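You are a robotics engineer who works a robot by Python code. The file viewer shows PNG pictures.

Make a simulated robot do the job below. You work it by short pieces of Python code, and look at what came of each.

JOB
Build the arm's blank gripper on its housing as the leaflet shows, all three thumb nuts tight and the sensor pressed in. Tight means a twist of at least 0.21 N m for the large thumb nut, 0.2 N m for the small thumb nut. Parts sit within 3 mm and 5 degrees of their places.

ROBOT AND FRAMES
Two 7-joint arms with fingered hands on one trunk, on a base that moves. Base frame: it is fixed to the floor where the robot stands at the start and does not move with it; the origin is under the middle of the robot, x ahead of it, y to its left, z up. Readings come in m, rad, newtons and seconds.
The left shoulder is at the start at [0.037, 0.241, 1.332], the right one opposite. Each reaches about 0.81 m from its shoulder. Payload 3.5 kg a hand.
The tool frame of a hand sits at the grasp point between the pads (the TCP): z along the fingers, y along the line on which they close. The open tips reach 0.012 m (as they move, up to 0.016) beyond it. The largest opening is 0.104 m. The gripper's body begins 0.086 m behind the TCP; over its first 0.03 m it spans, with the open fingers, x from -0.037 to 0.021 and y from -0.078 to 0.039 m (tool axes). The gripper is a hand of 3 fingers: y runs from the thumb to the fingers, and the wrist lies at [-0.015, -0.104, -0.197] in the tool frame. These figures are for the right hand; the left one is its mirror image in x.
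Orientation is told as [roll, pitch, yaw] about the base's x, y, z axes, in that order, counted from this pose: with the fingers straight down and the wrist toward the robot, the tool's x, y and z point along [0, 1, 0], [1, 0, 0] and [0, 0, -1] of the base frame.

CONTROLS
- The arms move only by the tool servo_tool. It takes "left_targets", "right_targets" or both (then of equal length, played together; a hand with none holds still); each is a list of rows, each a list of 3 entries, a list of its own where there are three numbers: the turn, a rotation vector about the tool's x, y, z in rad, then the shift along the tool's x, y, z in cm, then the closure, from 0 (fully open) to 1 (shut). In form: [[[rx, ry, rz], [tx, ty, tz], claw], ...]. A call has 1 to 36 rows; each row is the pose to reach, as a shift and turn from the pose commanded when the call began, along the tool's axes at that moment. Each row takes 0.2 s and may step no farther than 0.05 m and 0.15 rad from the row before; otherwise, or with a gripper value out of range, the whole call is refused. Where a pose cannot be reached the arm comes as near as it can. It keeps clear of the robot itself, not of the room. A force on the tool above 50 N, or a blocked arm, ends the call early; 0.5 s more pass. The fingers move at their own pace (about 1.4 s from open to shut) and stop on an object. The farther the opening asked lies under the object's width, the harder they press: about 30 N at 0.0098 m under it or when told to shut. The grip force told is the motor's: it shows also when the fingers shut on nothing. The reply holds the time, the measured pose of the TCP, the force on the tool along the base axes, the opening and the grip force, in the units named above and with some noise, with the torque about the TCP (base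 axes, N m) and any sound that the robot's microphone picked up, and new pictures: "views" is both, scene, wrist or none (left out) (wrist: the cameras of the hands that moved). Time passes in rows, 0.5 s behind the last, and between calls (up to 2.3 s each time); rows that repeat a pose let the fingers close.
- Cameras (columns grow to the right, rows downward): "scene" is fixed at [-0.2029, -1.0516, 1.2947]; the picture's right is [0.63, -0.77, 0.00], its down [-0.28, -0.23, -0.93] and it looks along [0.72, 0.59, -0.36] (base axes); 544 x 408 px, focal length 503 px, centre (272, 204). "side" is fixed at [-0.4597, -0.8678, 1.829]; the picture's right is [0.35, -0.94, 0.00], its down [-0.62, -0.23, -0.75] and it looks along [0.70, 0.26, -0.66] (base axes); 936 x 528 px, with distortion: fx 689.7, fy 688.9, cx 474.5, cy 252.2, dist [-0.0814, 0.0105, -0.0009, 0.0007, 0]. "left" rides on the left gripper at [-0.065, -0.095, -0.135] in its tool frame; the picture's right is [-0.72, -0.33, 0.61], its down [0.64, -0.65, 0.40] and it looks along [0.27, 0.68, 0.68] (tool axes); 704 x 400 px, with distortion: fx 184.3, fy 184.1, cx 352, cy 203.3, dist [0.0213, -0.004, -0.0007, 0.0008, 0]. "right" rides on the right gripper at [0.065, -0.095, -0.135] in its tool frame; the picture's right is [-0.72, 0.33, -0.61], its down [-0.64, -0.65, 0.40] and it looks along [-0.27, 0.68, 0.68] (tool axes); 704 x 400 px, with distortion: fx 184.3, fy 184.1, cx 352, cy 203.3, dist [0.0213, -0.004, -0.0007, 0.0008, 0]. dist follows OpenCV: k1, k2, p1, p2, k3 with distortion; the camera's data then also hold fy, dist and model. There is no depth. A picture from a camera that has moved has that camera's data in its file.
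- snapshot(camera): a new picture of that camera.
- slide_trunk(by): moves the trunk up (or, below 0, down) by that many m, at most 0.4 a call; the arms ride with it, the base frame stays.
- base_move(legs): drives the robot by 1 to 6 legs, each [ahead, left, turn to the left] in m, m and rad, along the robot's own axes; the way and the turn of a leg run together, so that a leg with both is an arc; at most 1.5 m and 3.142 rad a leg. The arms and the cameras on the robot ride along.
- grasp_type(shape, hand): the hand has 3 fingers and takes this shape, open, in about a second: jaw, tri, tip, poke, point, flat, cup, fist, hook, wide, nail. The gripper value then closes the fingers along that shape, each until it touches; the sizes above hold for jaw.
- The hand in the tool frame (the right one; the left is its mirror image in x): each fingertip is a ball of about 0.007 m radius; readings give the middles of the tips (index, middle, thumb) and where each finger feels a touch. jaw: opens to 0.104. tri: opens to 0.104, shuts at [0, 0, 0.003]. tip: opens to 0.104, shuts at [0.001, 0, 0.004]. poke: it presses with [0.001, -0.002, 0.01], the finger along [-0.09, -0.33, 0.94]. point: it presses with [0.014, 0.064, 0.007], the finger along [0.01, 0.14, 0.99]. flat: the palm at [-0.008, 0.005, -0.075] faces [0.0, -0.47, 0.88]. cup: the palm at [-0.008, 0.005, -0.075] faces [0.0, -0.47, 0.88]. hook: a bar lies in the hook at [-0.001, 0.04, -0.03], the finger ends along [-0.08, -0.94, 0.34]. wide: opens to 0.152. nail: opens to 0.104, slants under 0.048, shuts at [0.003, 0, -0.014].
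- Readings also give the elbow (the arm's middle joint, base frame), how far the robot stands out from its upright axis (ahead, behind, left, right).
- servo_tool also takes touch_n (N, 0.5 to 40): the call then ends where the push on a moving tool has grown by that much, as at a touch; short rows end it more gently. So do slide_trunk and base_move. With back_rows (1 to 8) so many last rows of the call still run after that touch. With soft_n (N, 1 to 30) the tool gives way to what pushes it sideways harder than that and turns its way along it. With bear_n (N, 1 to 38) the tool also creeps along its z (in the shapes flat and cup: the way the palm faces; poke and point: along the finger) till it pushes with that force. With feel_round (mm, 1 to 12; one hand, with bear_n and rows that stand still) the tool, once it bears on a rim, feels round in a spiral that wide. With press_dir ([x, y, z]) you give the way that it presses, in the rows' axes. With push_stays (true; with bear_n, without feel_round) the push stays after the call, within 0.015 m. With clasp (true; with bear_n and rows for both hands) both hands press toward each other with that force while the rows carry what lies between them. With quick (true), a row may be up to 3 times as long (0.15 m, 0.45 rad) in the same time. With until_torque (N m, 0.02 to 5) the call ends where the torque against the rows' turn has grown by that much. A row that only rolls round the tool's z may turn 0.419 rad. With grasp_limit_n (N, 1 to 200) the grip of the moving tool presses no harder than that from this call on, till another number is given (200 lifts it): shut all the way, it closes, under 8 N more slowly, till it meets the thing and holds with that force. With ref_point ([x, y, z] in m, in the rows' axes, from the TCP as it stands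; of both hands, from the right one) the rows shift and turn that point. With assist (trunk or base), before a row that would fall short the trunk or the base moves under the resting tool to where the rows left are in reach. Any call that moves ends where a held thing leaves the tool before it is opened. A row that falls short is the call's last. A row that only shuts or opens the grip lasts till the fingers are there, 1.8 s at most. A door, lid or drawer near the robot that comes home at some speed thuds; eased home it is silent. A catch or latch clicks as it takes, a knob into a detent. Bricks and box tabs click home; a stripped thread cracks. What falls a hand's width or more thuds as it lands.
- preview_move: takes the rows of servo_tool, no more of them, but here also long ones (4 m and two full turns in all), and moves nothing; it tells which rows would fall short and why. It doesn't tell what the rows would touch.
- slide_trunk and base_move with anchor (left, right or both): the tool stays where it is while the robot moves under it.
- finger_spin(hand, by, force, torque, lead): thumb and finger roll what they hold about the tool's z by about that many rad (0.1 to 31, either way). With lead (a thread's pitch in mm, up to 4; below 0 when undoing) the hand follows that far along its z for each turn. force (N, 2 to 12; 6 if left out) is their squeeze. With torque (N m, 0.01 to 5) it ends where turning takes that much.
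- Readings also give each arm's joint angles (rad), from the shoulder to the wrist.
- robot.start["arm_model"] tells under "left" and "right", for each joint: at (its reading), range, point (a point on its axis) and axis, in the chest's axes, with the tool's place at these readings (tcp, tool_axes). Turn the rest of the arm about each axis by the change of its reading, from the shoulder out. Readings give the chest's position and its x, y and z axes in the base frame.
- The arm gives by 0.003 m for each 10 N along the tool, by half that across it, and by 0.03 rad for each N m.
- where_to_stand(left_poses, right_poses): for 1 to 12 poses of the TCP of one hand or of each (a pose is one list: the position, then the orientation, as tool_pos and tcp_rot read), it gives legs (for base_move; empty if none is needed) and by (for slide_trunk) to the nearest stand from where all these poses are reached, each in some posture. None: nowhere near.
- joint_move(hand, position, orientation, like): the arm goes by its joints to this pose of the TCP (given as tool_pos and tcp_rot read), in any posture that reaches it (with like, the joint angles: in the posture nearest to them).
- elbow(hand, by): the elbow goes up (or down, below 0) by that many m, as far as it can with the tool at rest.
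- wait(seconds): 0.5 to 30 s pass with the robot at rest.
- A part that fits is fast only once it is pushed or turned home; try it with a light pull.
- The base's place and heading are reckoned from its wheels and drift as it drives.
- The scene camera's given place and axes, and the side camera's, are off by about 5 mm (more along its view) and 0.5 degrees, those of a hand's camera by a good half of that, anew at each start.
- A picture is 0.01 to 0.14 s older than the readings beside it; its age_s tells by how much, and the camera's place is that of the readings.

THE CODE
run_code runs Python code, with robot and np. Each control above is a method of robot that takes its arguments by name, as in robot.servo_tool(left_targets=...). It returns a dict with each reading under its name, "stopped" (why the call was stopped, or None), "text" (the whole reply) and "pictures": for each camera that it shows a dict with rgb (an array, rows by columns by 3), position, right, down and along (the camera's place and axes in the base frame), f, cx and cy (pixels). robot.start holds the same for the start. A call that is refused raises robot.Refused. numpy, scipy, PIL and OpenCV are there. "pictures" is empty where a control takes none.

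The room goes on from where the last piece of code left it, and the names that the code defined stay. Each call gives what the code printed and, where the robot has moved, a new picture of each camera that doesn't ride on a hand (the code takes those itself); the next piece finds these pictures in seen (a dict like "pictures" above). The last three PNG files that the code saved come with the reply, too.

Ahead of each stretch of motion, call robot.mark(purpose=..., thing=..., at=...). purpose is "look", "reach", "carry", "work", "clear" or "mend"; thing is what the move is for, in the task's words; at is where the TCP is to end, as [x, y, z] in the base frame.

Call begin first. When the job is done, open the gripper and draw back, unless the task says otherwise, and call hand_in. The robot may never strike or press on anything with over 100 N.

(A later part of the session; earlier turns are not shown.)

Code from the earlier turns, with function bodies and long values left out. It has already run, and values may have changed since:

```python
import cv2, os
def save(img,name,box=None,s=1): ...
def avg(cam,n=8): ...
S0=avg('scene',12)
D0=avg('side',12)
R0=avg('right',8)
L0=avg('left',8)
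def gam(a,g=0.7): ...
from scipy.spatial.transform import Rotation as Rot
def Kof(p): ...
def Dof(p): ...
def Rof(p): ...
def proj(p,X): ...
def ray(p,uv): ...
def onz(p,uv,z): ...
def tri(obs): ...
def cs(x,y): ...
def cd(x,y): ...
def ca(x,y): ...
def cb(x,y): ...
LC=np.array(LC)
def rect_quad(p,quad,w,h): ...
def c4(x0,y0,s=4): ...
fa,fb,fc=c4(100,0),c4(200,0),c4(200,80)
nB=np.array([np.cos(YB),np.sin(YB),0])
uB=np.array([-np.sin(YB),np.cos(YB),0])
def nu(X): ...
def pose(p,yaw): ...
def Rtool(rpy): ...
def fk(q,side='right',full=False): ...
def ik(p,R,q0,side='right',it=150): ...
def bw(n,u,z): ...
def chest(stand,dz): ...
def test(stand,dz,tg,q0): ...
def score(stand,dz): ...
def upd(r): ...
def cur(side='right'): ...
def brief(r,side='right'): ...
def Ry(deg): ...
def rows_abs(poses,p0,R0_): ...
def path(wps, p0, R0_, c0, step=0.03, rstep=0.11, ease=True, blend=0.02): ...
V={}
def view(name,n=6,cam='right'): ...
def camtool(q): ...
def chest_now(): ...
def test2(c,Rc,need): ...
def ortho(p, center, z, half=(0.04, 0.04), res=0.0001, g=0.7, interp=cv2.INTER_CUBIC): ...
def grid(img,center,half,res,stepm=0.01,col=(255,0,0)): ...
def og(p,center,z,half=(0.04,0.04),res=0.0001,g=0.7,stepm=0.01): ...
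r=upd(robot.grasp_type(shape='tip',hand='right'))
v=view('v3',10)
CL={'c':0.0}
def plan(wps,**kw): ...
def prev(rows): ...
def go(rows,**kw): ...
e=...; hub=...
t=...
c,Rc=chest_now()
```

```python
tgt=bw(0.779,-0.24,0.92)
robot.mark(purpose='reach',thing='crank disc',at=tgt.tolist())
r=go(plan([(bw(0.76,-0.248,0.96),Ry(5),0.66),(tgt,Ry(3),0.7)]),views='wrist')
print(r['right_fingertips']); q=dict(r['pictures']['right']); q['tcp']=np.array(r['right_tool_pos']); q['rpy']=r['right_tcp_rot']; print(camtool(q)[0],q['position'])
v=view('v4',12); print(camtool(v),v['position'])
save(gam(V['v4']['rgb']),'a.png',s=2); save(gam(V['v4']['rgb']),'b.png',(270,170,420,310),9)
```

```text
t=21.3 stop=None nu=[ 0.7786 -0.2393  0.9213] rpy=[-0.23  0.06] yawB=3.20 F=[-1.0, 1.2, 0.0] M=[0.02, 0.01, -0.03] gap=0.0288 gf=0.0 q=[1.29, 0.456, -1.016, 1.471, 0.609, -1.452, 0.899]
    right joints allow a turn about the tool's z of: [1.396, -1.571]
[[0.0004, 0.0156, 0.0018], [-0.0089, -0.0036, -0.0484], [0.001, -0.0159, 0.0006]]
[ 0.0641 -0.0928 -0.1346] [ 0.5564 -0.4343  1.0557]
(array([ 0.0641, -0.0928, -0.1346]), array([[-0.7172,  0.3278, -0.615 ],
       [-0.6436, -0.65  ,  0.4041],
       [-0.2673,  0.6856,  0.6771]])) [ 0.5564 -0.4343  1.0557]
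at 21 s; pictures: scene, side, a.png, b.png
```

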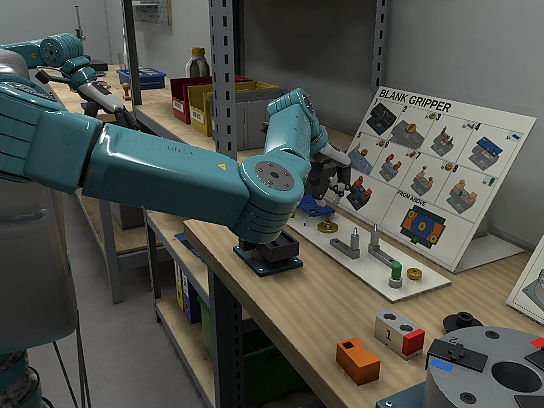

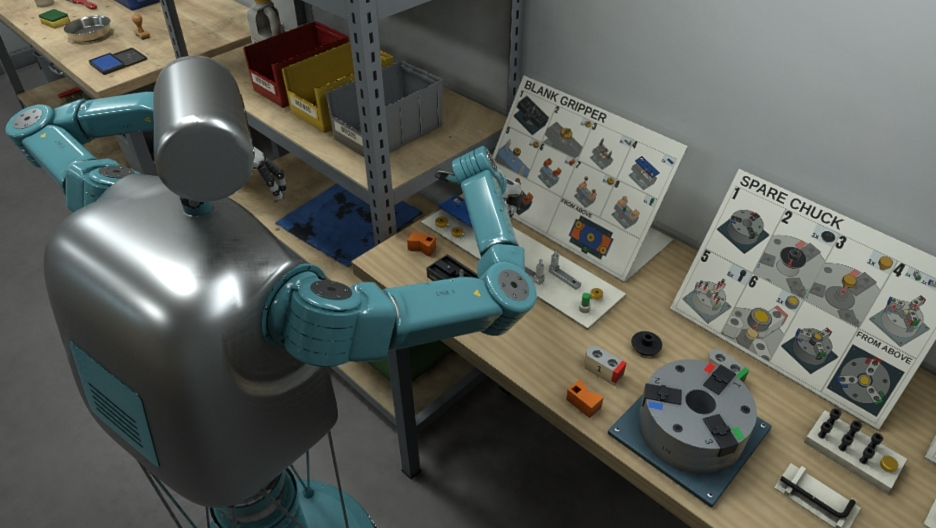

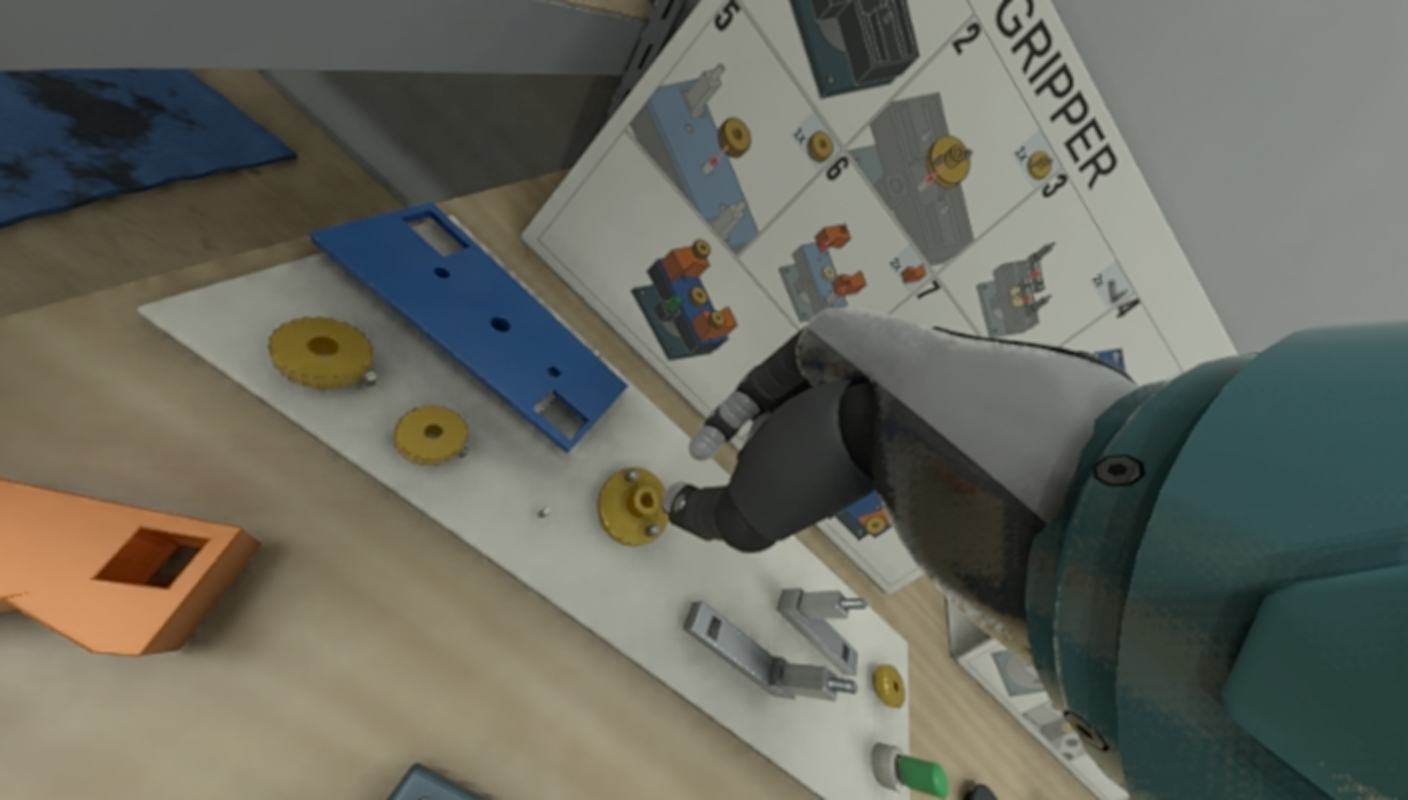

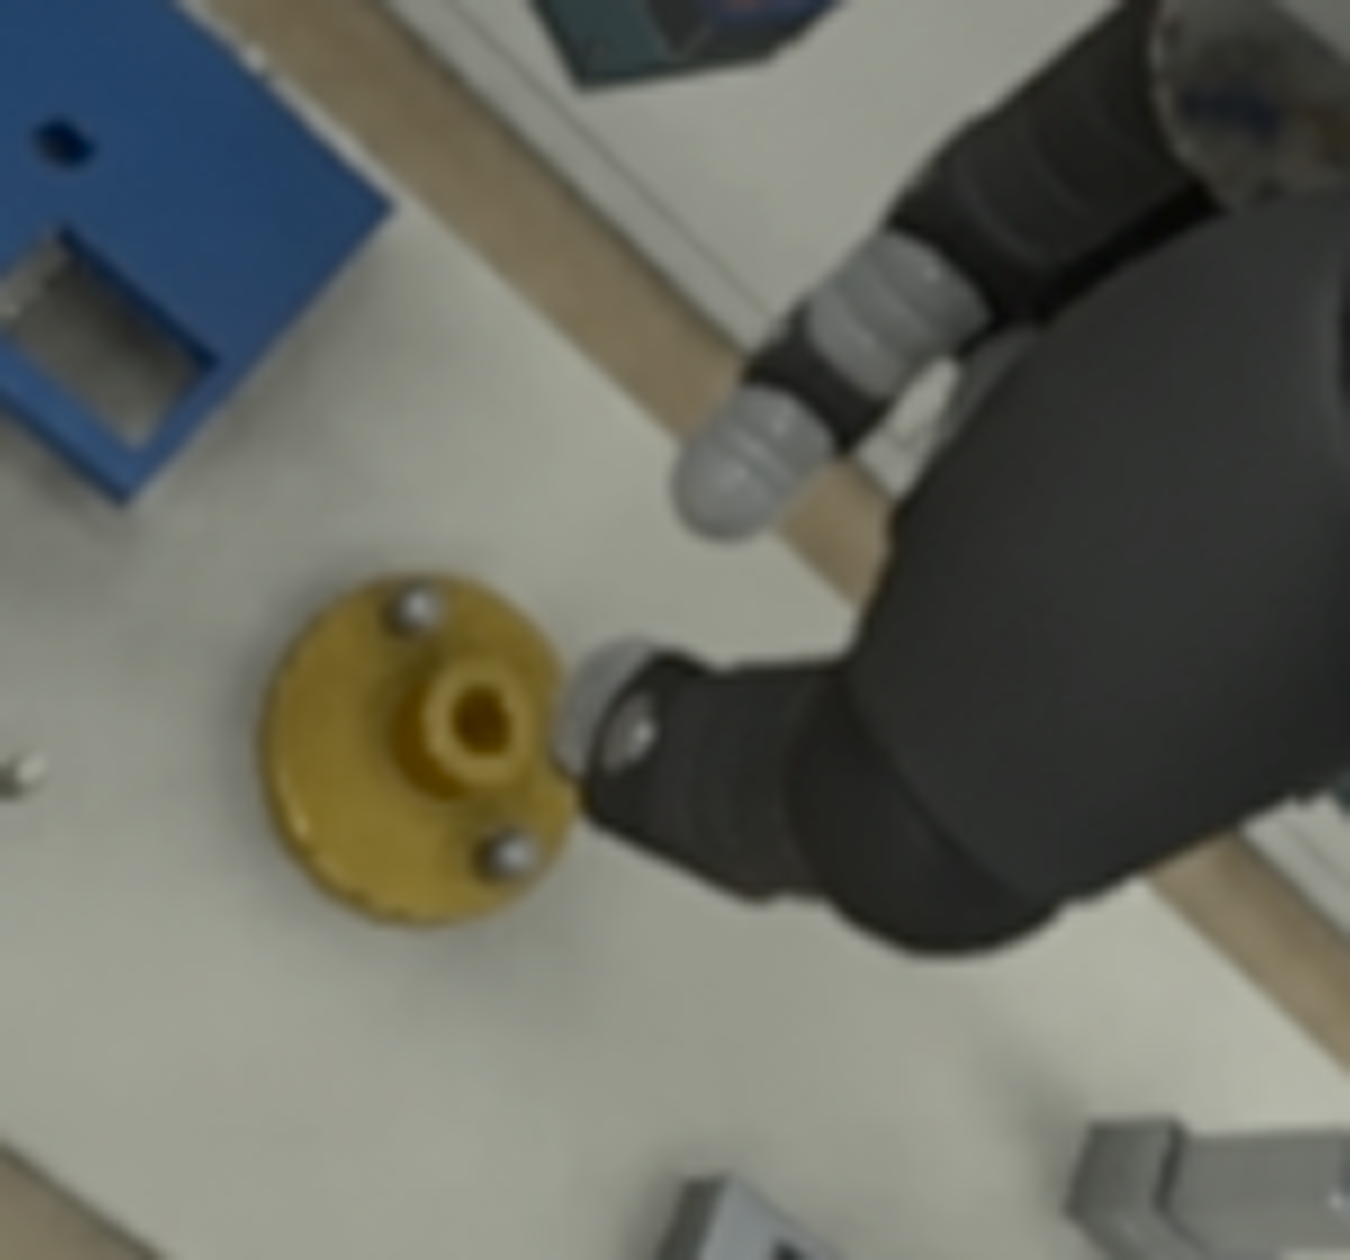

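```python
r=upd(robot.wait(seconds=0.5)); brief(r); print(r['right_fingertips'])
v=view('v4b',12); print(camtool(v)[0],v['position'])
def planeview(p,O,ex,ey,w,h,res,g=0.7,raw=False):
    a,b=np.meshgrid((np.arange(w)+.5)*res,(np.arange(h)+.5)*res)
    X=O+a.reshape(-1,1)*ex+b.reshape(-1,1)*ey; m=proj(p,X).astype(np.float32)
    o=cv2.remap(p['rgbf'],m[:,0].reshape(h,w),m[:,1].reshape(h,w),cv2.INTER_CUBIC)
    return o if raw else gam(np.clip(o,0,255),g)
ex=(LC[1]-LC[0]); ex/=np.linalg.norm(ex); ey=LC[3]-LC[0]; ey-=ex*(ey@ex); ey/=np.linalg.norm(ey)
O=LC[0]+0.012*nB+0.015*uB+np.array([0,0,-0.008])
save(planeview(V['v4b'],O,ex,ey,1600,1400,0.00021),'a.png')
```

```text
t=21.8 stop=None nu=[ 0.7786 -0.2394  0.9213] rpy=[-0.23  0.06] yawB=3.20 F=[0.0, -0.3, -0.8] M=[-0.01, -0.04, 0.0] gap=0.0319 gf=0.0 q=[1.29, 0.456, -1.016, 1.473, 0.607, -1.452, 0.899]
[[-0.0002, 0.0214, 0.003], [-0.0089, -0.0037, -0.0471], [0.0, -0.0236, 0.0031]]
[ 0.064  -0.0929 -0.1345] [ 0.5562 -0.4344  1.0556]
at 22 s; pictures: scene, side, a.png
```

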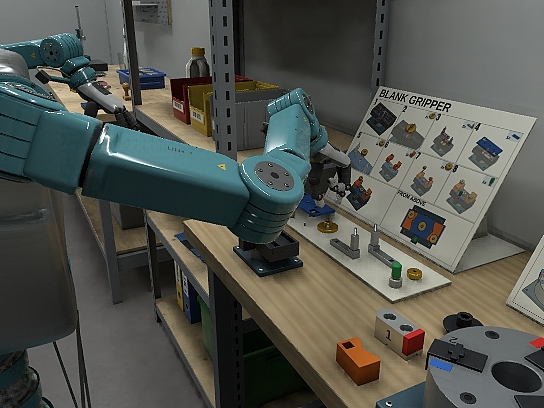

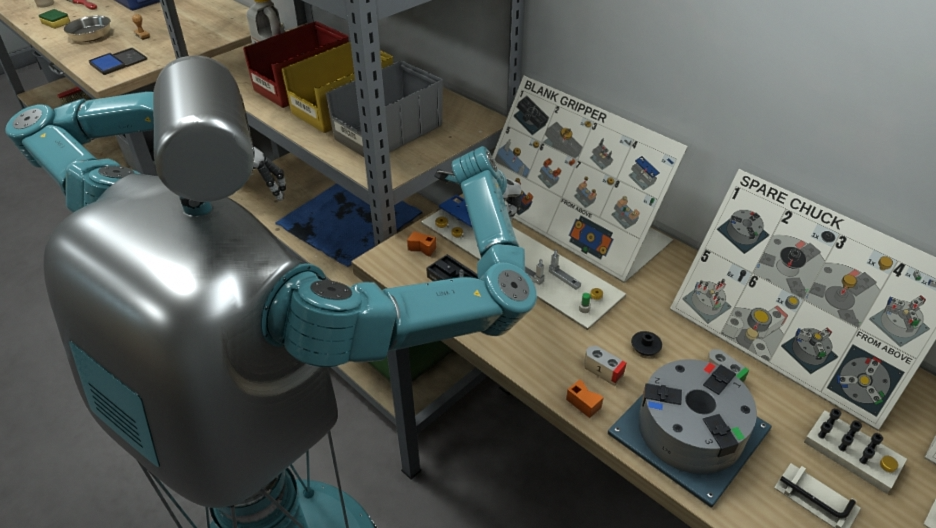

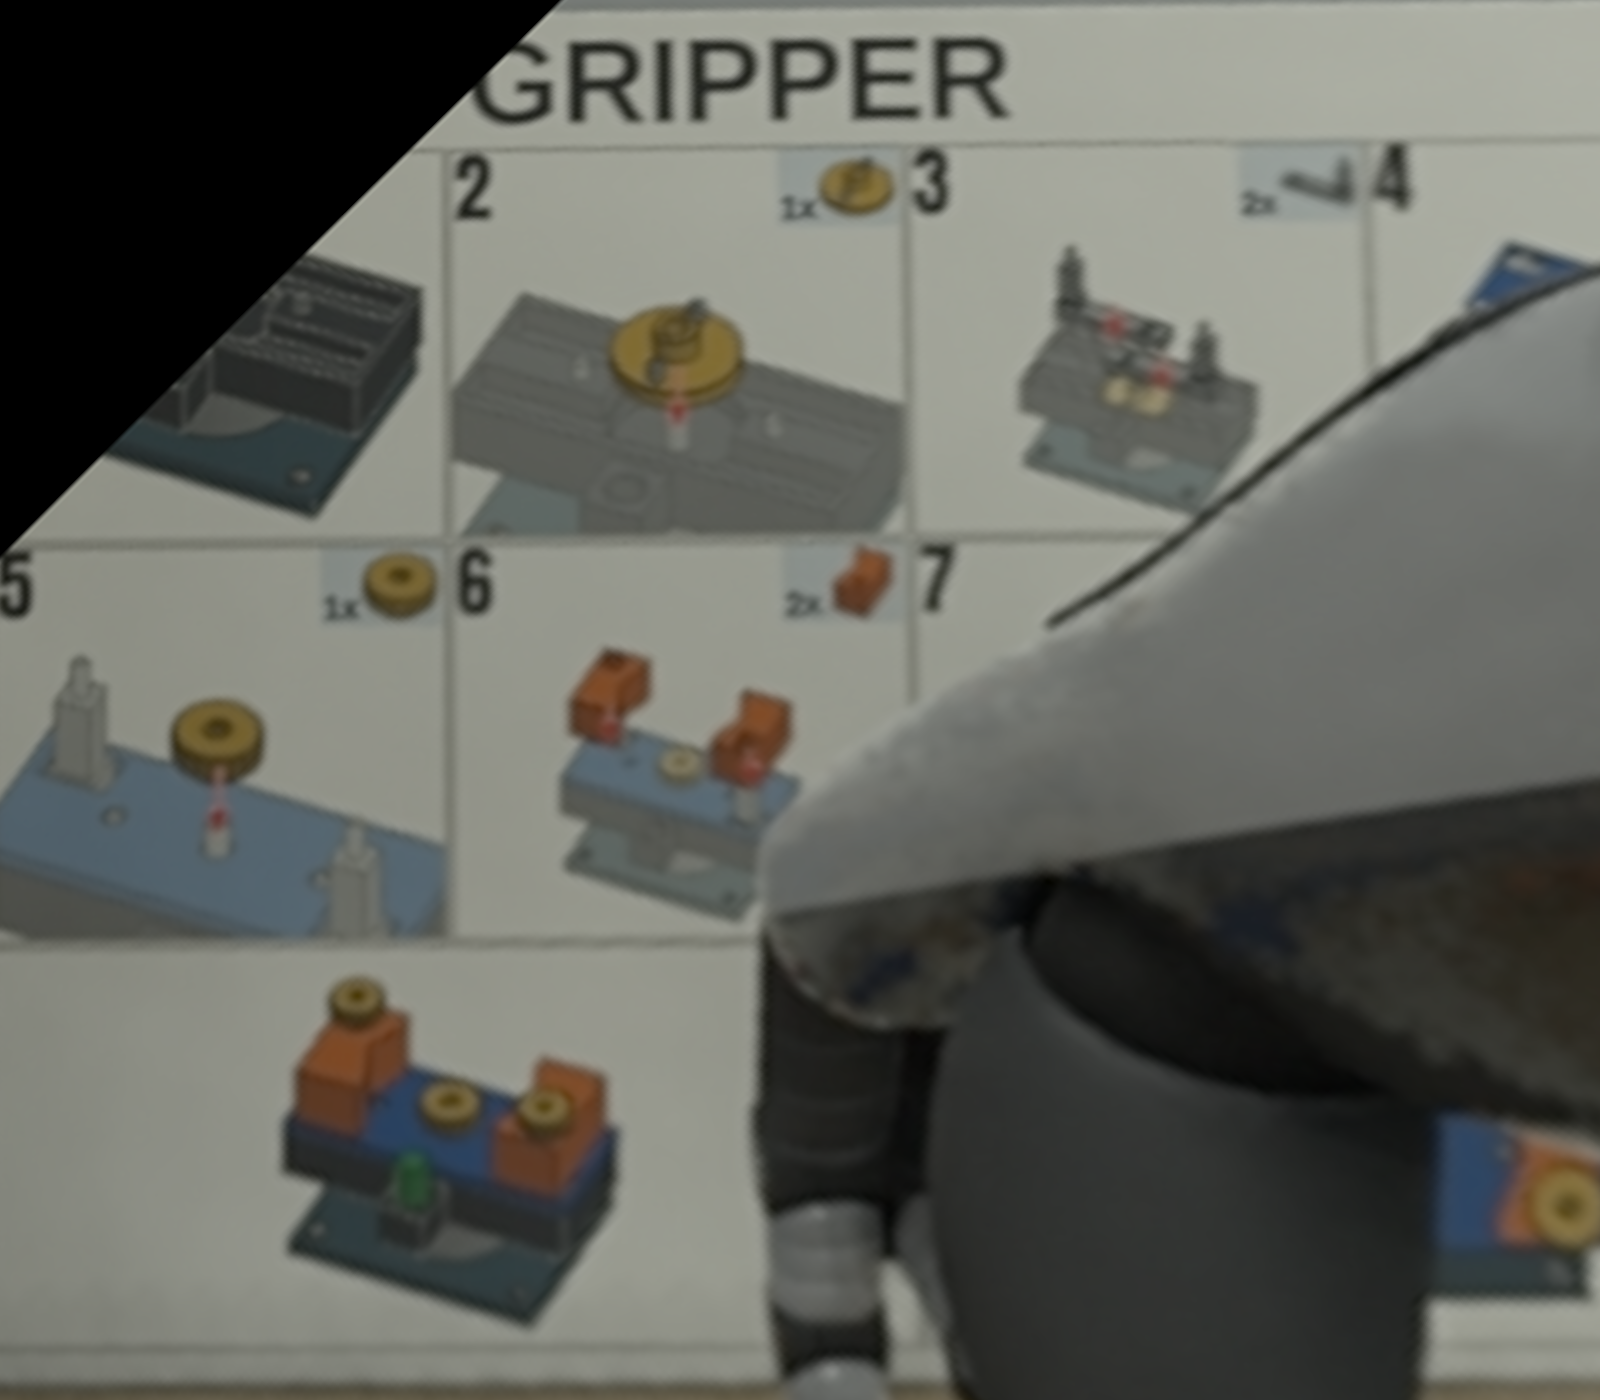

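```python
from scipy.ndimage import gaussian_filter, map_coordinates
V['S0']=S0; V['D0']=D0; V['R0']=R0; V['L0']=L0
def gray(p):
    if 'g' not in p: p['g']=p['rgbf'].mean(2).astype(np.float32)
    return p['g']
def basis(N):
    N=N/np.linalg.norm(N); a=np.cross(N,uB)
    if np.linalg.norm(a)<0.3: a=np.cross(N,nB)
    a/=np.linalg.norm(a); return a,np.cross(N,a)
def pscale(p,X,a,b):
    q=proj(p,[X,X+a*1e-3,X+b*1e-3]); J=np.stack([q[1]-q[0],q[2]-q[0]],1)*1e3
    return np.linalg.svd(J)[1]  # px per m (max,min)
def samp(p,X,a,b,n,res):
    s=np.arange(-n,n+1)*res; A,B=np.meshgrid(s,s); Xs=X+A.reshape(-1,1)*a+B.reshape(-1,1)*b
    if ((Xs-p['position'])@p['along']).min()<0.02: return None
    m=proj(p,Xs).astype(np.float32); h,w=p['rgb'].shape[:2]
    if m[:,0].min()<1 or m[:,1].min()<1 or m[:,0].max()>w-2 or m[:,1].max()>h-2: return None
    return cv2.remap(p['rgbf'],m[:,0].reshape(2*n+1,-1),m[:,1].reshape(2*n+1,-1),cv2.INTER_CUBIC)
def match(pr,p,X,N,half,search):
    a,b=basis(N); s1=pscale(pr,X,a,b); s2=pscale(p,X,a,b)
    res=half/16; ns=int(search/res)+1
    T=samp(pr,X,a,b,16,res); I=samp(p,X,a,b,16+ns,res)
    if T is None or I is None: return None
    b1=0.8/np.sqrt(s1.prod())/res; b2=0.8/np.sqrt(s2.prod())/res
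    if b1<b2: T=cv2.GaussianBlur(T,(0,0),np.sqrt(b2**2-b1**2)+.01)
    else: I=cv2.GaussianBlur(I,(0,0),np.sqrt(b1**2-b2**2)+.01)
    C=cv2.matchTemplate(I,T,cv2.TM_CCOEFF_NORMED); j,i=np.unravel_index(C.argmax(),C.shape)
    if min(i,j)<1 or max(i,j)>=C.shape[0]-1: return None
    g=np.array([C[j,i+1]-C[j,i-1],C[j+1,i]-C[j-1,i]])/2
    hxy=(C[j+1,i+1]-C[j+1,i-1]-C[j-1,i+1]+C[j-1,i-1])/4
    H=np.array([[C[j,i+1]+C[j,i-1]-2*C[j,i],hxy],[hxy,C[j+1,i]+C[j-1,i]-2*C[j,i]]])
    ev=np.linalg.eigvalsh(-H)
    if ev[0]<=0 or ev[0]/ev[1]<0.12: return None
    d=-np.linalg.solve(H,g)
    if np.abs(d).max()>1.2: return None
    return proj(p,X+(i+d[0]-ns)*res*a+(j+d[1]-ns)*res*b)[0],C[j,i]
# manual points for a first alignment
f2=c4(0,0,2); f5=c4(130,110,5)
MP={'nutA':{'v0':f2(319,130),'v1':f2(519,360),'v2':f5(761,137),'v4b':f2(322,346),'S0':cs(415,166),'D0':cd(279,211)},
'nutB':{'v0':f2(355,167),'v1':f2(537,393),'v2':f5(822,245),'v4b':f2(433,431),'S0':cs(486,219),'D0':cd(373,273)},
'hub':{'v0':f2(450,229),'v1':f2(598,445),'v2':f5(1018,425),'v4b':f2(646,500),'S0':cs(755,291),'D0':cd(634,334)},
'covC':{'v0':f2(393,146),'v1':f2(570,366),'v2':f5(914,178),'v4b':f2(500,324),'S0':cs(615,154),'D0':cd(444,166)},
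'trayFL':{'v0':f2(263,108),'v1':f2(483,340),'v2':f5(640,68),'v4b':f2(138,309),'S0':cs(295,180),'D0':cd(160,218)},
'trayFR':{'v0':f2(569,417),'v1':f2(667,662),'v2':f5(1263,1142),'S0':cs(1210,850),'D0':cd(1154,857)},
'leafBL':{'v0':f2(422,128),'v1':f2(594,334),'v2':f5(966,106),'v4b':f2(521,236),'S0':ca(22,712),'D0':cb(36,682)},
'leafTL':{'v1':f2(754,219),'v2':f2(864,98),'S0':ca(358,36),'D0':cb(272,76)},
'leafBR':{'v0':f2(626,351),'v2':f2(815,549),'v4b':f2(887,592),'S0':ca(802,1158),'D0':cb(772,1102)},
'leafTR':{'v0':f2(772,215),'S0':ca(1302,229),'D0':cb(1087,431)},
'stud':{'v0':f2(317,262),'v1':f2(499,537),'v2':f5(762,683),'S0':cs(327,290),'D0':cd(398,510)},
'screwFR':{'v0':f2(322,359),'v1':f2(470,617),'v2':f5(645,977),'S0':cs(286,627),'D0':cd(429,792)},
'screwFL':{'v0':f2(231,274),'v1':f2(420,526),'v2':f5(460,643),'S0':cs(124,472),'D0':cd(215,641)},
'benchFL':{'v1':f2(256,368),'v2':f2(194,236),'S0':fa(333,885),'D0':fb(608,1047)},
'jaw2h':{'v0':f2(530,550),'D0':np.array([578.5,392.5]),'S0':np.array([349.,345.5])},
}
def adjust(p,d,mount=None):
    # d: world-frame delta (rotvec about camera centre, shift); mount: camera-frame delta
    q=dict(p); R=Rof(p); c=np.array(p['position'],float)
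    if mount is not None:
        c=c+R.T@mount[3:]; R=Rot.from_rotvec(mount[:3]).as_matrix().T@R
    if d is not None:
        R=R@Rot.from_rotvec(d[:3]).as_matrix().T; c=c+d[3:]
    q['position']=c; q['right'],q['down'],q['along']=R; return q
def BA(tracks,names,X0,sig_view=(0.002,0.0005),free=('S0','D0','R0','L0'),loose=('v0','v1','v2'),src=None,x0=None,extra=None,spx=0.3,verbose=True):
    from scipy.sparse import lil_matrix
    src=src or V; keys=list(tracks); ni={n:i for i,n in enumerate(names)}
    obs={n:([i for i,k in enumerate(keys) if n in tracks[k]],np.array([tracks[k][n] for k in keys if n in tracks[k]])) for n in names}
    nv=len(names); o=6+6*nv
    def cams(x): return {n:adjust(src[n],x[6+6*i:12+6*i],None if n in free else x[:6]) for n,i in ni.items()}
    def f(x):
        Cc=cams(x); X=x[o:].reshape(-1,3); out=[]
        for n in names:
            if len(obs[n][0]): out.append(((proj(Cc[n],X[obs[n][0]])-obs[n][1])/spx).ravel())
        out.append(x[:3]/0.005); out.append(x[3:6]/0.003)
        for n,i in ni.items():
            s=(0.02,0.02) if n in free else ((sig_view[0]*1.2,sig_view[1]*1.5) if n in loose else sig_view)
            out.append(x[6+6*i:9+6*i]/s[0]); out.append(x[9+6*i:12+6*i]/s[1])
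        if extra: out.append(extra(x[:6]))
        return np.concatenate(out)
    x=np.r_[np.zeros(o),np.array([X0[k] for k in keys]).ravel()]
    if x0 is not None:
        x[:6]=x0['mount']
        for n,i in ni.items():
            if n in x0: x[6+6*i:12+6*i]=x0[n]
    npx=sum(2*len(obs[n][0]) for n in names)
    rowpt=np.concatenate([np.repeat(obs[n][0],2) for n in names]).astype(int)
    for it in range(12):
        r0=f(x); J=np.zeros((len(r0),len(x)))
        for j in range(o):
            y=x.copy(); y[j]+=1e-6; J[:,j]=(f(y)-r0)/1e-6
        for k in range(3):
            y=x.copy(); y[o+k::3]+=1e-6; dd=(f(y)-r0)/1e-6; J[np.arange(npx),o+3*rowpt+k]=dd[:npx]
        w=np.ones(len(r0)); e=np.repeat(np.linalg.norm(r0[:npx].reshape(-1,2),axis=1),2)
        w[:npx]=1/np.sqrt(1+(e/(1.5 if it>2 else 20))**2)
        Jw=J*w[:,None]; Hh=Jw.T@Jw+1e-3*np.eye(len(x)); dx=-np.linalg.solve(Hh,Jw.T@(r0*w)); x=x+dx
        if it>4 and np.abs(dx[:o]).max()<1e-5: break
    Cc=cams(x); X=x[o:].reshape(-1,3); sol={'mount':x[:6]}; cov=np.linalg.inv(Hh)
    for n,i in ni.items():
        sol[n]=x[6+6*i:12+6*i]
        if verbose and len(obs[n][0]):
            e=np.linalg.norm(proj(Cc[n],X[obs[n][0]])-obs[n][1],axis=1); print(n,len(e),'med px %.2f'%np.median(e),'rot deg',np.degrees(sol[n][:3]).round(2),'mm',(sol[n][3:]*1000).round(2))
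    if verbose: print('mount deg',np.degrees(x[:3]).round(3),'mm',(x[3:6]*1000).round(2),'sd',np.degrees(np.sqrt(np.diag(cov))[:3]).round(2),(1000*np.sqrt(np.diag(cov))[3:6]).round(2))
    return Cc,dict(zip(keys,X)),sol
names=['v0','v1','v2','v4b','S0','D0']
X0={k:tri([(V[n],uv) for n,uv in t.items()])[0] for k,t in MP.items()}
C,XP,sol=BA(MP,names,X0,spx=0.5)
for k,x in XP.items(): print(k,nu(x))
```

```text
v0 13 med px 0.37 rot deg [0.02 0.08 0.07] mm [-0.14 -0.02 -0.05]
v1 12 med px 0.34 rot deg [-0.06  0.05 -0.02] mm [-0.21 -0.22  0.07]
v2 13 med px 0.37 rot deg [-0.01 -0.08 -0.02] mm [ 0.36  0.29 -0.13]
v4b 7 med px 0.13 rot deg [ 0.02 -0.01 -0.01] mm [-0.02 -0.03  0.05]
S0 15 med px 0.32 rot deg [-0.3   0.27 -0.26] mm [6.04 6.71 3.53]
D0 15 med px 0.24 rot deg [-0.29 -0.12  0.38] mm [ 6.2  -0.57  6.3 ]
mount deg [-0.164 -0.08  -0.213] mm [0.61 0.45 0.56] sd [0.17 0.17 0.19] [2.59 2.37 2.65]
nutA [ 0.7439 -0.0953  0.8737]
nutB [ 0.7439 -0.1446  0.8728]
hub [ 0.7808 -0.2409  0.8775]
covC [ 0.8039 -0.1227  0.8767]
trayFL [ 0.7222 -0.0517  0.8584]
trayFR [ 0.7212 -0.5188  0.8596]
leafBL [ 0.8807 -0.0753  0.8567]
leafTL [ 1.027  -0.0768  1.1177]
leafBR [ 0.8798 -0.4944  0.858 ]
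leafTR [ 1.026  -0.4948  1.119 ]
stud [ 0.6149 -0.2849  0.9291]
screwFR [ 0.5787 -0.3346  0.8632]
screwFL [ 0.5791 -0.2344  0.8625]
benchFL [ 0.5331 -0.0363  0.8497]
jaw2h [ 0.5742 -0.6024  0.8819]
at 22 s; pictures: none, as the robot has not moved
```

```python
def handmask(p):
    m=np.zeros(p['rgb'].shape[:2],np.uint8)
    if p.get('cam')=='right':
        cv2.fillPoly(m,[np.array([[345,200],[385,160],[410,148],[560,160],[704,140],[704,400],[540,400],[500,320],[440,260],[400,285],[345,315],[300,325],[295,285],[325,240]])],1)
    return m
def planes(XP):
    Lq=np.array([XP[k] for k in ('leafTL','leafTR','leafBR','leafBL')]); N=np.linalg.svd(Lq-Lq.mean(0))[2][2]
    return Lq,N
Lq,NL=planes(XP)
ZZ=np.array([0,0,1.])
def auto(C,ref,others,pref):
    p=C[ref]; g=gray(p); m=1-cv2.dilate(handmask(p),np.ones((15,15),np.uint8))
    pts=cv2.goodFeaturesToTrack(g,400,0.004,6,mask=m,blockSize=5).reshape(-1,2); out={}; X0={}; NN={}
    for i,uv in enumerate(pts):
        d=ray(p,uv); c=p['position']; cands=[]
        X=c+d*((Lq.mean(0)-c)@NL)/(d@NL); q=nu(X)
        if -0.49<q[1]<-0.08 and 0.865<q[2]<1.112 and (X-c)@d>0: cands.append((X,NL))
        elif d[2]<-0.2:
            for z,box in [(XP['covC'][2],(0.77,0.835,-0.195,-0.05)),(0.912,(0.585,0.645,-0.355,-0.215)),(0.861,(0.565,0.66,-0.345,-0.225)),(XP['trayFL'][2],(0.71,0.73,-0.53,-0.04)),(0.882,(0.54,0.72,-0.17,-0.09)),(0.882,(0.55,0.61,-0.66,-0.58)),(0.873,(0.73,0.8,-0.45,-0.08))]:
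                X=onz(p,uv,z); q=nu(X)
                if box[0]<q[0]<box[1] and box[2]<q[1]<box[3]: cands.append((X,ZZ))
        best=None
        for X,N in cands:
            t={ref:uv.astype(float)}; a,b=basis(N)
            for n in others:
                u2=proj(C[n],X)[0]; h,w=C[n]['rgb'].shape[:2]
                if not(8<u2[0]<w-8 and 8<u2[1]<h-8) or handmask(C[n])[int(u2[1]),int(u2[0])]: continue
                s=min(np.sqrt(pscale(p,X,a,b).prod()),np.sqrt(pscale(C[n],X,a,b).prod()))
                mm=match(p,C[n],X,N,(7 if N is NL else 5)/s,3/s)
                if mm and mm[1]>(0.9 if N is NL else 0.93): t[n]=mm[0]
            if len(t)>=2 and (best is None or len(t)>len(best[0])): best=(t,X,N)
        if best: out[f'{pref}{i}']=best[0]; X0[f'{pref}{i}']=best[1]; NN[f'{pref}{i}']=best[2]
    return out,X0,NN
C['v3']=adjust(V['v3'],None,sol['mount'])
names=['v0','v1','v2','v3','v4b','S0','D0']
TR=dict(MP); X0=dict(XP); NN={}
for ref in ('v4b','v3','v0'):
    t,x,nn=auto(C,ref,[n for n in names if n!=ref],ref+'_'); TR.update(t); X0.update(x); NN.update(nn); print(ref,len(t))
C,XP,sol=BA(TR,names,X0,spx=0.25,x0=sol)
for k in MP: print(k,nu(XP[k]))
```

```text
v4b 193
v3 130
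v0 134
v0 376 med px 0.07 rot deg [-0.07 -0.01  0.13] mm [-0.32 -0.12  0.17]
v1 277 med px 0.10 rot deg [-0.09  0.12 -0.04] mm [-0.24 -0.82  0.17]
v2 349 med px 0.04 rot deg [-0.03  0.01  0.04] mm [ 0.35 -0.12  0.05]
v3 339 med px 0.04 rot deg [-0.    0.01  0.  ] mm [ 0.32  0.52 -0.24]
v4b 293 med px 0.05 rot deg [ 0.1  -0.08 -0.08] mm [-0.24 -0.05  0.06]
S0 187 med px 0.07 rot deg [-0.23  0.37 -0.09] mm [8.81 0.7  4.01]
D0 380 med px 0.05 rot deg [-0.24 -0.29  0.42] mm [ 5.38 -5.01  1.8 ]
mount deg [-0.168 -0.118 -0.181] mm [3.55 1.74 2.2 ] sd [0.13 0.13 0.15] [2.18 1.88 2.34]
nutA [ 0.7453 -0.0984  0.8743]
nutB [ 0.7452 -0.1477  0.8733]
hub [ 0.782  -0.2438  0.878 ]
covC [ 0.8053 -0.1258  0.877 ]
trayFL [ 0.7236 -0.0549  0.8591]
trayFR [ 0.7231 -0.5217  0.8595]
leafBL [ 0.8813 -0.0791  0.8582]
leafTL [ 1.0306 -0.0789  1.1168]
leafBR [ 0.8808 -0.4976  0.8576]
leafTR [ 1.0274 -0.4976  1.1187]
stud [ 0.6171 -0.2879  0.9293]
screwFR [ 0.5806 -0.3377  0.8632]
screwFL [ 0.5812 -0.2374  0.8625]
benchFL [ 0.5349 -0.0395  0.8501]
jaw2h [ 0.5769 -0.6058  0.8821]
at 22 s; pictures: none, as the robot has not moved
```

```python
def crop(p,box,s,g=0.7):
    a=p['rgbf'][box[1]:box[3],box[0]:box[2]]
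    return np.ascontiguousarray(gam(np.clip(cv2.resize(a,None,fx=s,fy=s,interpolation=cv2.INTER_CUBIC),0,255),g))
def draw(img,p,X,box,s,col=(255,0,0),closed=False,dots=False):
    uv=(proj(p,X)-np.array(box[:2])+.5)*s-.5
    if dots:
        for q in uv: cv2.circle(img,(int(q[0]*16),int(q[1]*16)),20,col,-1,cv2.LINE_AA,4)
    else: cv2.polylines(img,[np.round(uv*16).astype(np.int32)],closed,col,1,cv2.LINE_AA,4)
def ballsil(p,c,r,n=40):
    d=c-p['position']; d/=np.linalg.norm(d); a,b=basis(d); t=np.linspace(0,2*np.pi,n)
    return c+r*(np.outer(np.cos(t),a)+np.outer(np.sin(t),b))
ims=[]
for n,box in (('v4',(320,200,375,275)),('v4b',(320,200,375,275)),('v3',(345,165,400,240)),('v3',(290,255,345,330))):
    p=V[n]; im=crop(p,box,7); R=Rtool(p['rpy'])
    for k in (0,2):
        c=p['tcp']+R@p['tips'][k]; draw(im,p,ballsil(p,c,0.007),box,7); pm=adjust(p,None,sol['mount']); draw(im,pm,ballsil(pm,c,0.007),box,7,(0,255,0))
    ims.append(im)
save(np.hstack(ims),'a.png')
```

```text
at 22 s; pictures: a.png
```

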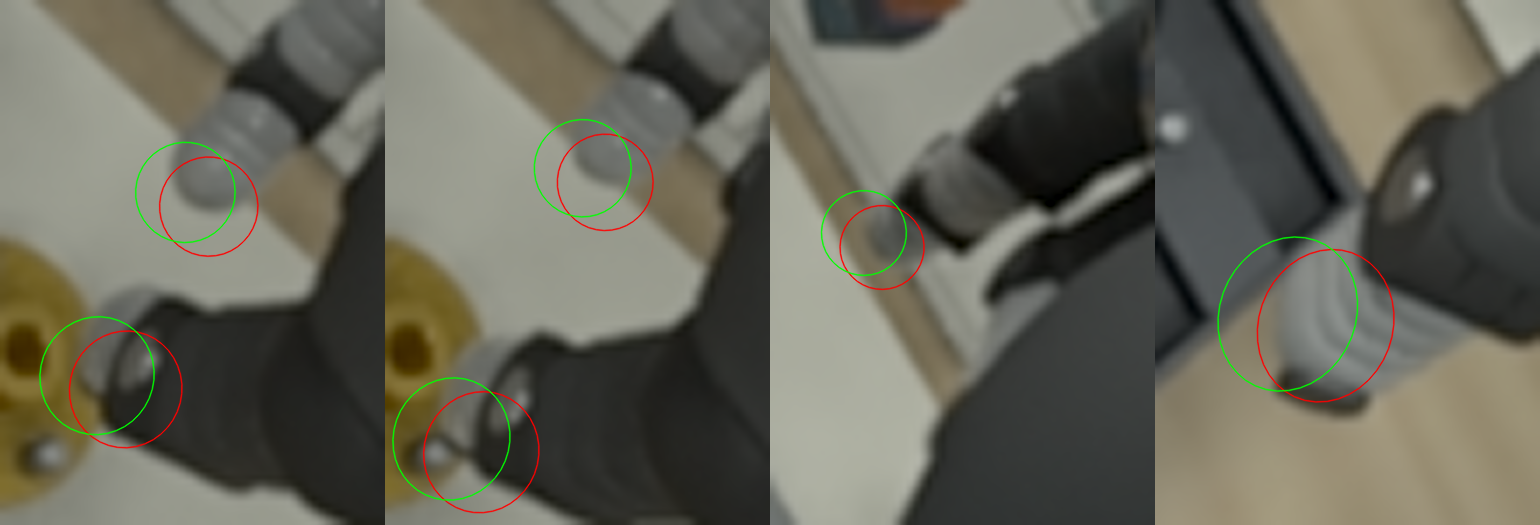

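```python
def fixedview(cam,n=8):
    q=avg(cam,n); base='S0' if cam=='scene' else 'D0'; return adjust(q,sol[base])
s1=fixedview('scene'); p=V['v4b']; R=Rtool(p['rpy'])
box=(295,140,365,240); im=crop(s1,box,11)
for k in (0,1,2):
    c=p['tcp']+R@p['tips'][k]; draw(im,s1,ballsil(s1,c,0.007),box,11)
box=(300,160,440,290); im2=crop(p,box,9,0.55)
save(im,'a.png'); save(im2,'b.png')
```

```text
at 22 s; pictures: a.png, b.png
```

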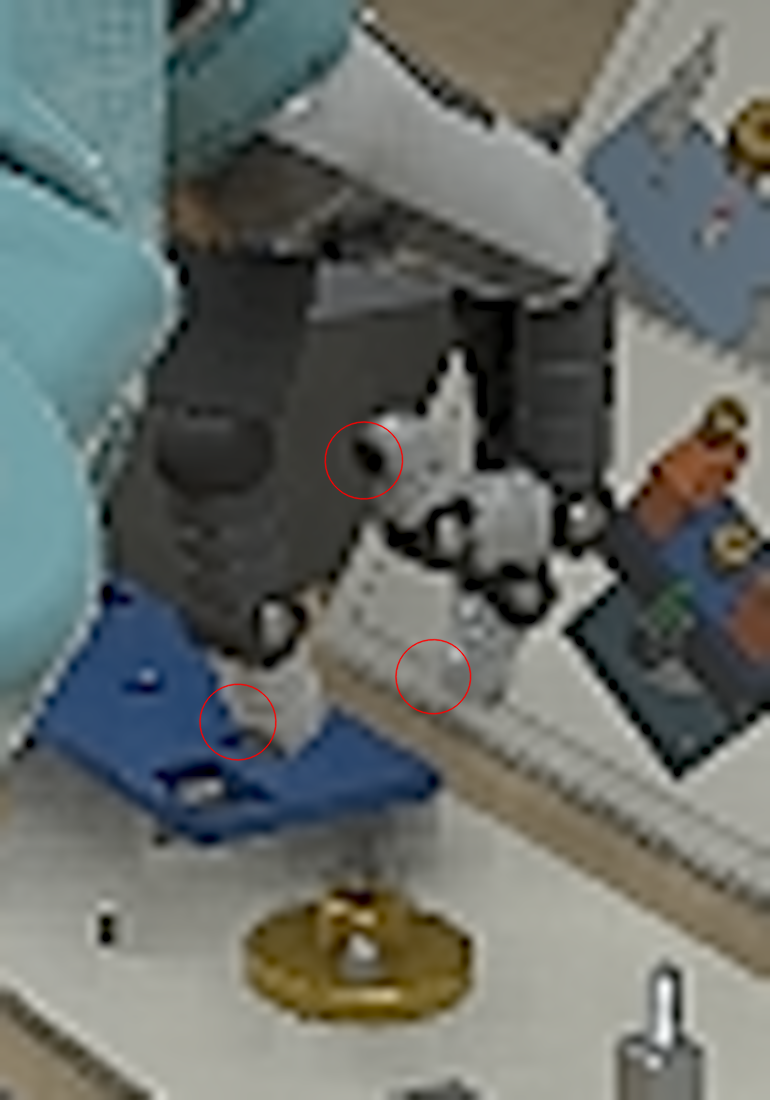

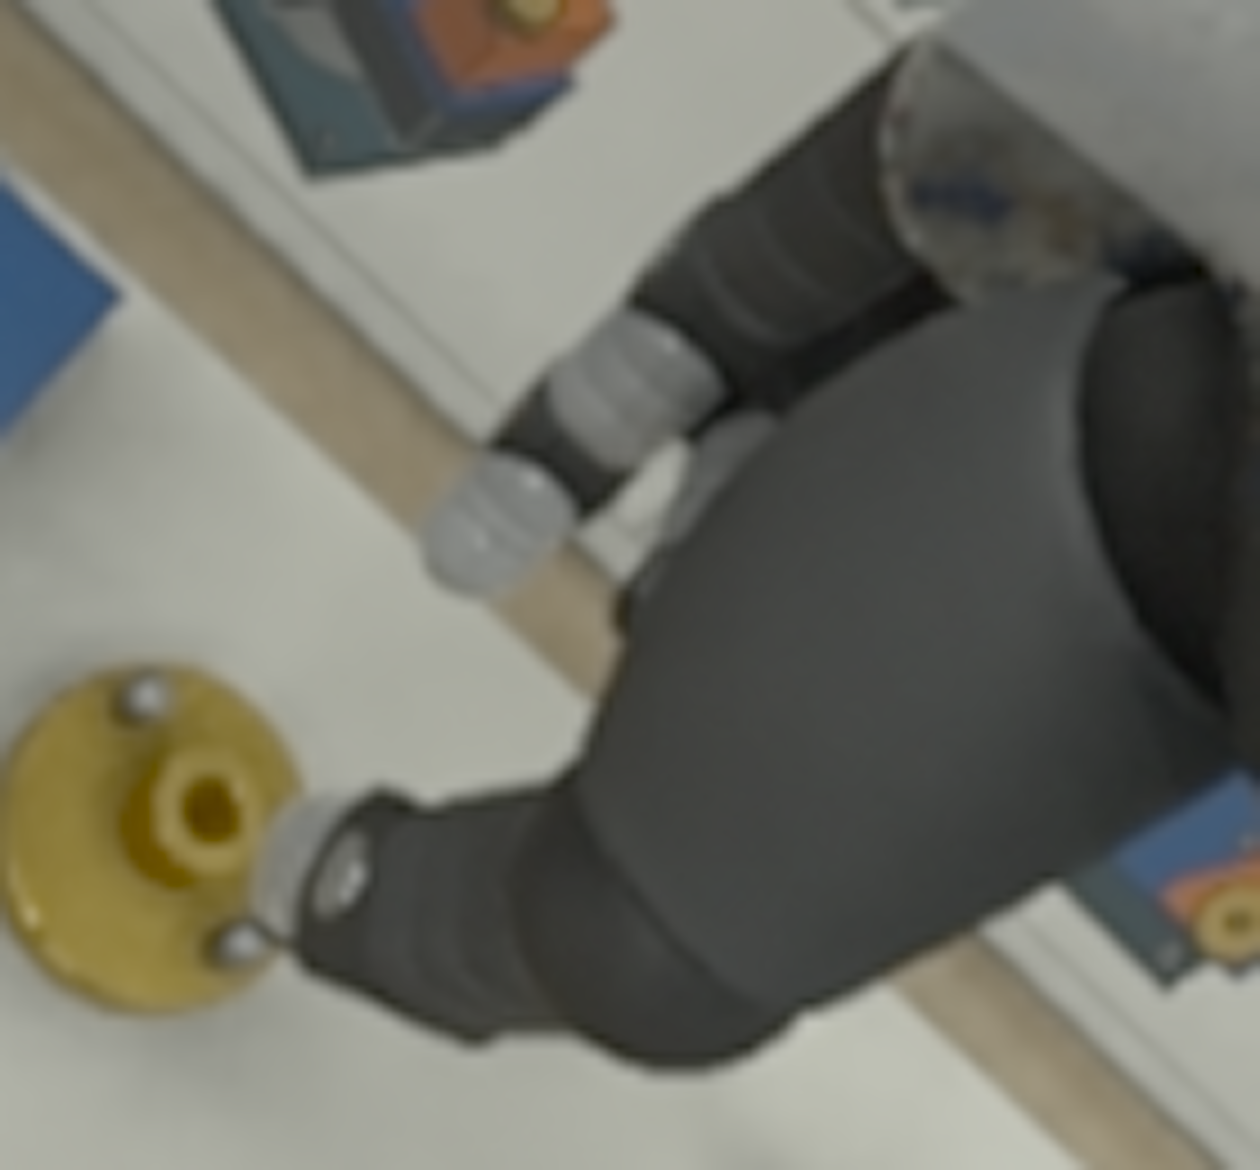

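```python
hv=['v0','v1','v2','v3','v4b']
CT=np.mean([camtool(V[n])[0] for n in hv],0); CR=Rot.from_matrix([camtool(V[n])[1] for n in hv]).mean().as_matrix()
def asB(p):
    q=dict(p); R=Rtool(p['rpy']); q['position']=p['tcp']+R@CT; q['right'],q['down'],q['along']=CR@R.T; return q
def toolcam(mount):
    q={k:V['v3'][k] for k in ('f','fy','cx','cy','dist')}; q['position']=CT; q['right'],q['down'],q['along']=CR; return adjust(q,None,mount)
def handpose(pc,mount):
    t=toolcam(mount); R=Rof(pc).T@Rof(t); return pc['position']-R@t['position'],R
f9=c4(300,160,9); f9b=c4(270,170,9); f11=c4(295,140,11)
HO=[(V['v4b']['tips'][0],f9(482,545)),(V['v4']['tips'][0],f9b(728,485))]
FO=[('v4b','S0',V['v4b']['tips'][0],f11(468,668)),('v4b','S0',V['v4b']['tips'][2],f11(275,712)),('v4b','S0',V['v4b']['tips'][1],f11(400,455))]
def BA2(tracks,names,X0,src,x0=None,sig_view=(0.002,0.0007),free=('S0','D0'),spx=0.25,sH=1.0,sF=0.8,verbose=True,more=None):
    keys=list(tracks); ni={n:i for i,n in enumerate(names)}
    obs={n:([i for i,k in enumerate(keys) if n in tracks[k]],np.array([tracks[k][n] for k in keys if n in tracks[k]])) for n in names}
    nv=len(names); o=6+6*nv; loose=('v0','v1','v2')
    def cams(x): return {n:adjust(src[n],x[6+6*i:12+6*i],None if n in free else x[:6]) for n,i in ni.items()}
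    def f(x):
        Cc=cams(x); X=x[o:].reshape(-1,3); out=[]
        for n in names:
            if len(obs[n][0]): out.append(((proj(Cc[n],X[obs[n][0]])-obs[n][1])/spx).ravel())
        out.append(x[:3]/0.005); out.append(x[3:6]/0.003)
        for n,i in ni.items():
            s=(0.02,0.02) if n in free else ((sig_view[0]*1.2,sig_view[1]*1.5) if n in loose else sig_view)
            out.append(x[6+6*i:9+6*i]/s[0]); out.append(x[9+6*i:12+6*i]/s[1])
        tc=toolcam(x[:6])
        for P_,uv in HO: out.append((proj(tc,P_)[0]-uv)/sH)
        for a,b,P_,uv in FO:
            hp,hR=handpose(Cc[a],x[:6]); out.append((proj(Cc[b],hp+hR@P_)[0]-uv)/sF)
        if more: out.append(more(Cc,x[:6],dict(zip(keys,X))))
        return np.concatenate(out)
    x=np.r_[np.zeros(o),np.array([X0[k] for k in keys]).ravel()]
    if x0 is not None:
        x[:6]=x0['mount']
        for n,i in ni.items():
            if n in x0: x[6+6*i:12+6*i]=x0[n]
    npx=sum(2*len(obs[n][0]) for n in names)
    rowpt=np.concatenate([np.repeat(obs[n][0],2) for n in names]).astype(int)
    import scipy.sparse as sp
    for it in range(12):
        r0=f(x); Jc=np.zeros((len(r0),o)); 
        for j in range(o):
            y=x.copy(); y[j]+=1e-6; Jc[:,j]=(f(y)-r0)/1e-6
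        rr=[];cc=[];vv=[]
        for k in range(3):
            y=x.copy(); y[o+k::3]+=1e-6; dd=(f(y)-r0)/1e-6; rr.append(np.arange(npx)); cc.append(3*rowpt+k); vv.append(dd[:npx])
        J=sp.hstack([sp.csr_matrix(Jc),sp.csr_matrix((np.concatenate(vv),(np.concatenate(rr),np.concatenate(cc))),shape=(len(r0),len(x)-o))]).tocsr()
        w=np.ones(len(r0)); e=np.repeat(np.linalg.norm(r0[:npx].reshape(-1,2),axis=1),2)
        w[:npx]=1/np.sqrt(1+(e/(1.5 if it>2 else 20))**2)
        Jw=sp.diags(w)@J; Hh=(Jw.T@Jw+10*sp.eye(len(x))).tocsc(); lu=sp.linalg.splu(Hh); dx=-lu.solve(Jw.T@(r0*w)); x=x+dx
        if it>4 and np.abs(dx[:o]).max()<1e-5: break
    Cc=cams(x); X=x[o:].reshape(-1,3); s_={'mount':x[:6]}; sd=np.sqrt(np.diag(lu.solve(np.eye(len(x))[:,:6])[:6]))
    for n,i in ni.items():
        s_[n]=x[6+6*i:12+6*i]
        if verbose and len(obs[n][0]):
            e=np.linalg.norm(proj(Cc[n],X[obs[n][0]])-obs[n][1],axis=1); print(n,len(e),'med px %.2f'%np.median(e),'rot deg',np.degrees(s_[n][:3]).round(2),'mm',(s_[n][3:]*1000).round(2))
    r0=f(x); k0=npx+6+6*nv
    if verbose: print('mount deg',np.degrees(x[:3]).round(3),'mm',(x[3:6]*1000).round(2),'sd',np.degrees(sd[:3]).round(2),(1000*sd[3:]).round(2),'cam in tool',toolcam(x[:6])['position'],'prior cost',(r0[npx:k0]**2).sum().round(1),'hand res',r0[k0:].round(1))
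    return Cc,dict(zip(keys,X)),s_
import scipy.sparse.linalg
srcA=V; srcB={n:(asB(p) if p.get('cam')=='right' else p) for n,p in V.items()}
CA,XA,solA=BA2(TR,names,XP,srcA,sol); CB,XB,solB=BA2(TR,names,XP,srcB,sol)
for Cc,X,s_ in ((CA,XA,solA),(CB,XB,solB)):
    hp,hR=handpose(Cc['v4b'],s_['mount']); print(nu(hp),nu(X['hub']),'hub in tool',hR.T@(X['hub']-hp),nu(X['benchFL']))
```

```text
v0 376 med px 0.07 rot deg [-0.08 -0.    0.11] mm [-0.56 -0.96 -0.05]
v1 277 med px 0.10 rot deg [-0.07  0.09 -0.02] mm [ 0.09 -0.7   0.25]
v2 349 med px 0.05 rot deg [-0.03 -0.01  0.05] mm [0.74 0.46 0.09]
v3 339 med px 0.05 rot deg [ 0.   -0.01  0.01] mm [ 0.71  1.11 -0.21]
v4b 293 med px 0.05 rot deg [ 0.09 -0.06 -0.09] mm [-0.84 -0.58  0.08]
S0 187 med px 0.07 rot deg [-0.13  0.39 -0.06] mm [4.66 2.67 1.5 ]
D0 380 med px 0.05 rot deg [-0.14 -0.27  0.46] mm [ 1.17 -4.09 -0.22]
mount deg [-0.13  -0.22  -0.144] mm [-0.66  4.09 -0.24] sd [0.15 0.14 0.17] [0.76 0.76 1.03] cam in tool [ 0.0622 -0.0967 -0.1335] prior cost 15.0 hand res [-0.7  0.3  0.3  0.3 -0.3 -0.1 -0.5  0.1 -0.4 -0.4]
v0 376 med px 0.07 rot deg [0.   0.1  0.07] mm [-0.13 -0.29 -0.41]
v1 277 med px 0.10 rot deg [-0.03  0.06 -0.04] mm [ 0.45  0.7  -0.18]
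v2 349 med px 0.04 rot deg [-0.05  0.01  0.05] mm [0.14 0.27 0.77]
v3 339 med px 0.04 rot deg [ 0.02  0.01 -0.08] mm [-0.16  0.11  0.13]
v4b 293 med px 0.05 rot deg [ 0.05 -0.14  0.04] mm [-0.06 -0.41 -0.21]
S0 187 med px 0.07 rot deg [ 0.12  0.31 -0.11] mm [ 3.92  3.17 -1.49]
D0 380 med px 0.05 rot deg [ 0.11 -0.35  0.4 ] mm [-0.02 -5.75 -2.94]
mount deg [-0.045 -0.319  0.071] mm [-0.46  4.27 -0.63] sd [0.15 0.14 0.17] [0.76 0.76 1.03] cam in tool [ 0.0621 -0.097  -0.1338] prior cost 9.7 hand res [-0.5  0.3  0.5  0.4 -0.1  0.  -0.2  0.3 -0.2 -0.4]
[ 0.7793 -0.2402  0.9207] [ 0.7768 -0.2423  0.8758] hub in tool [-0.0018 -0.0027  0.0448] [ 0.5294 -0.0382  0.8486]
[ 0.779  -0.2395  0.9212] [ 0.7762 -0.2411  0.8765] hub in tool [-0.0013 -0.0029  0.0447] [ 0.5292 -0.0365  0.8502]
at 22 s; pictures: none, as the robot has not moved
```

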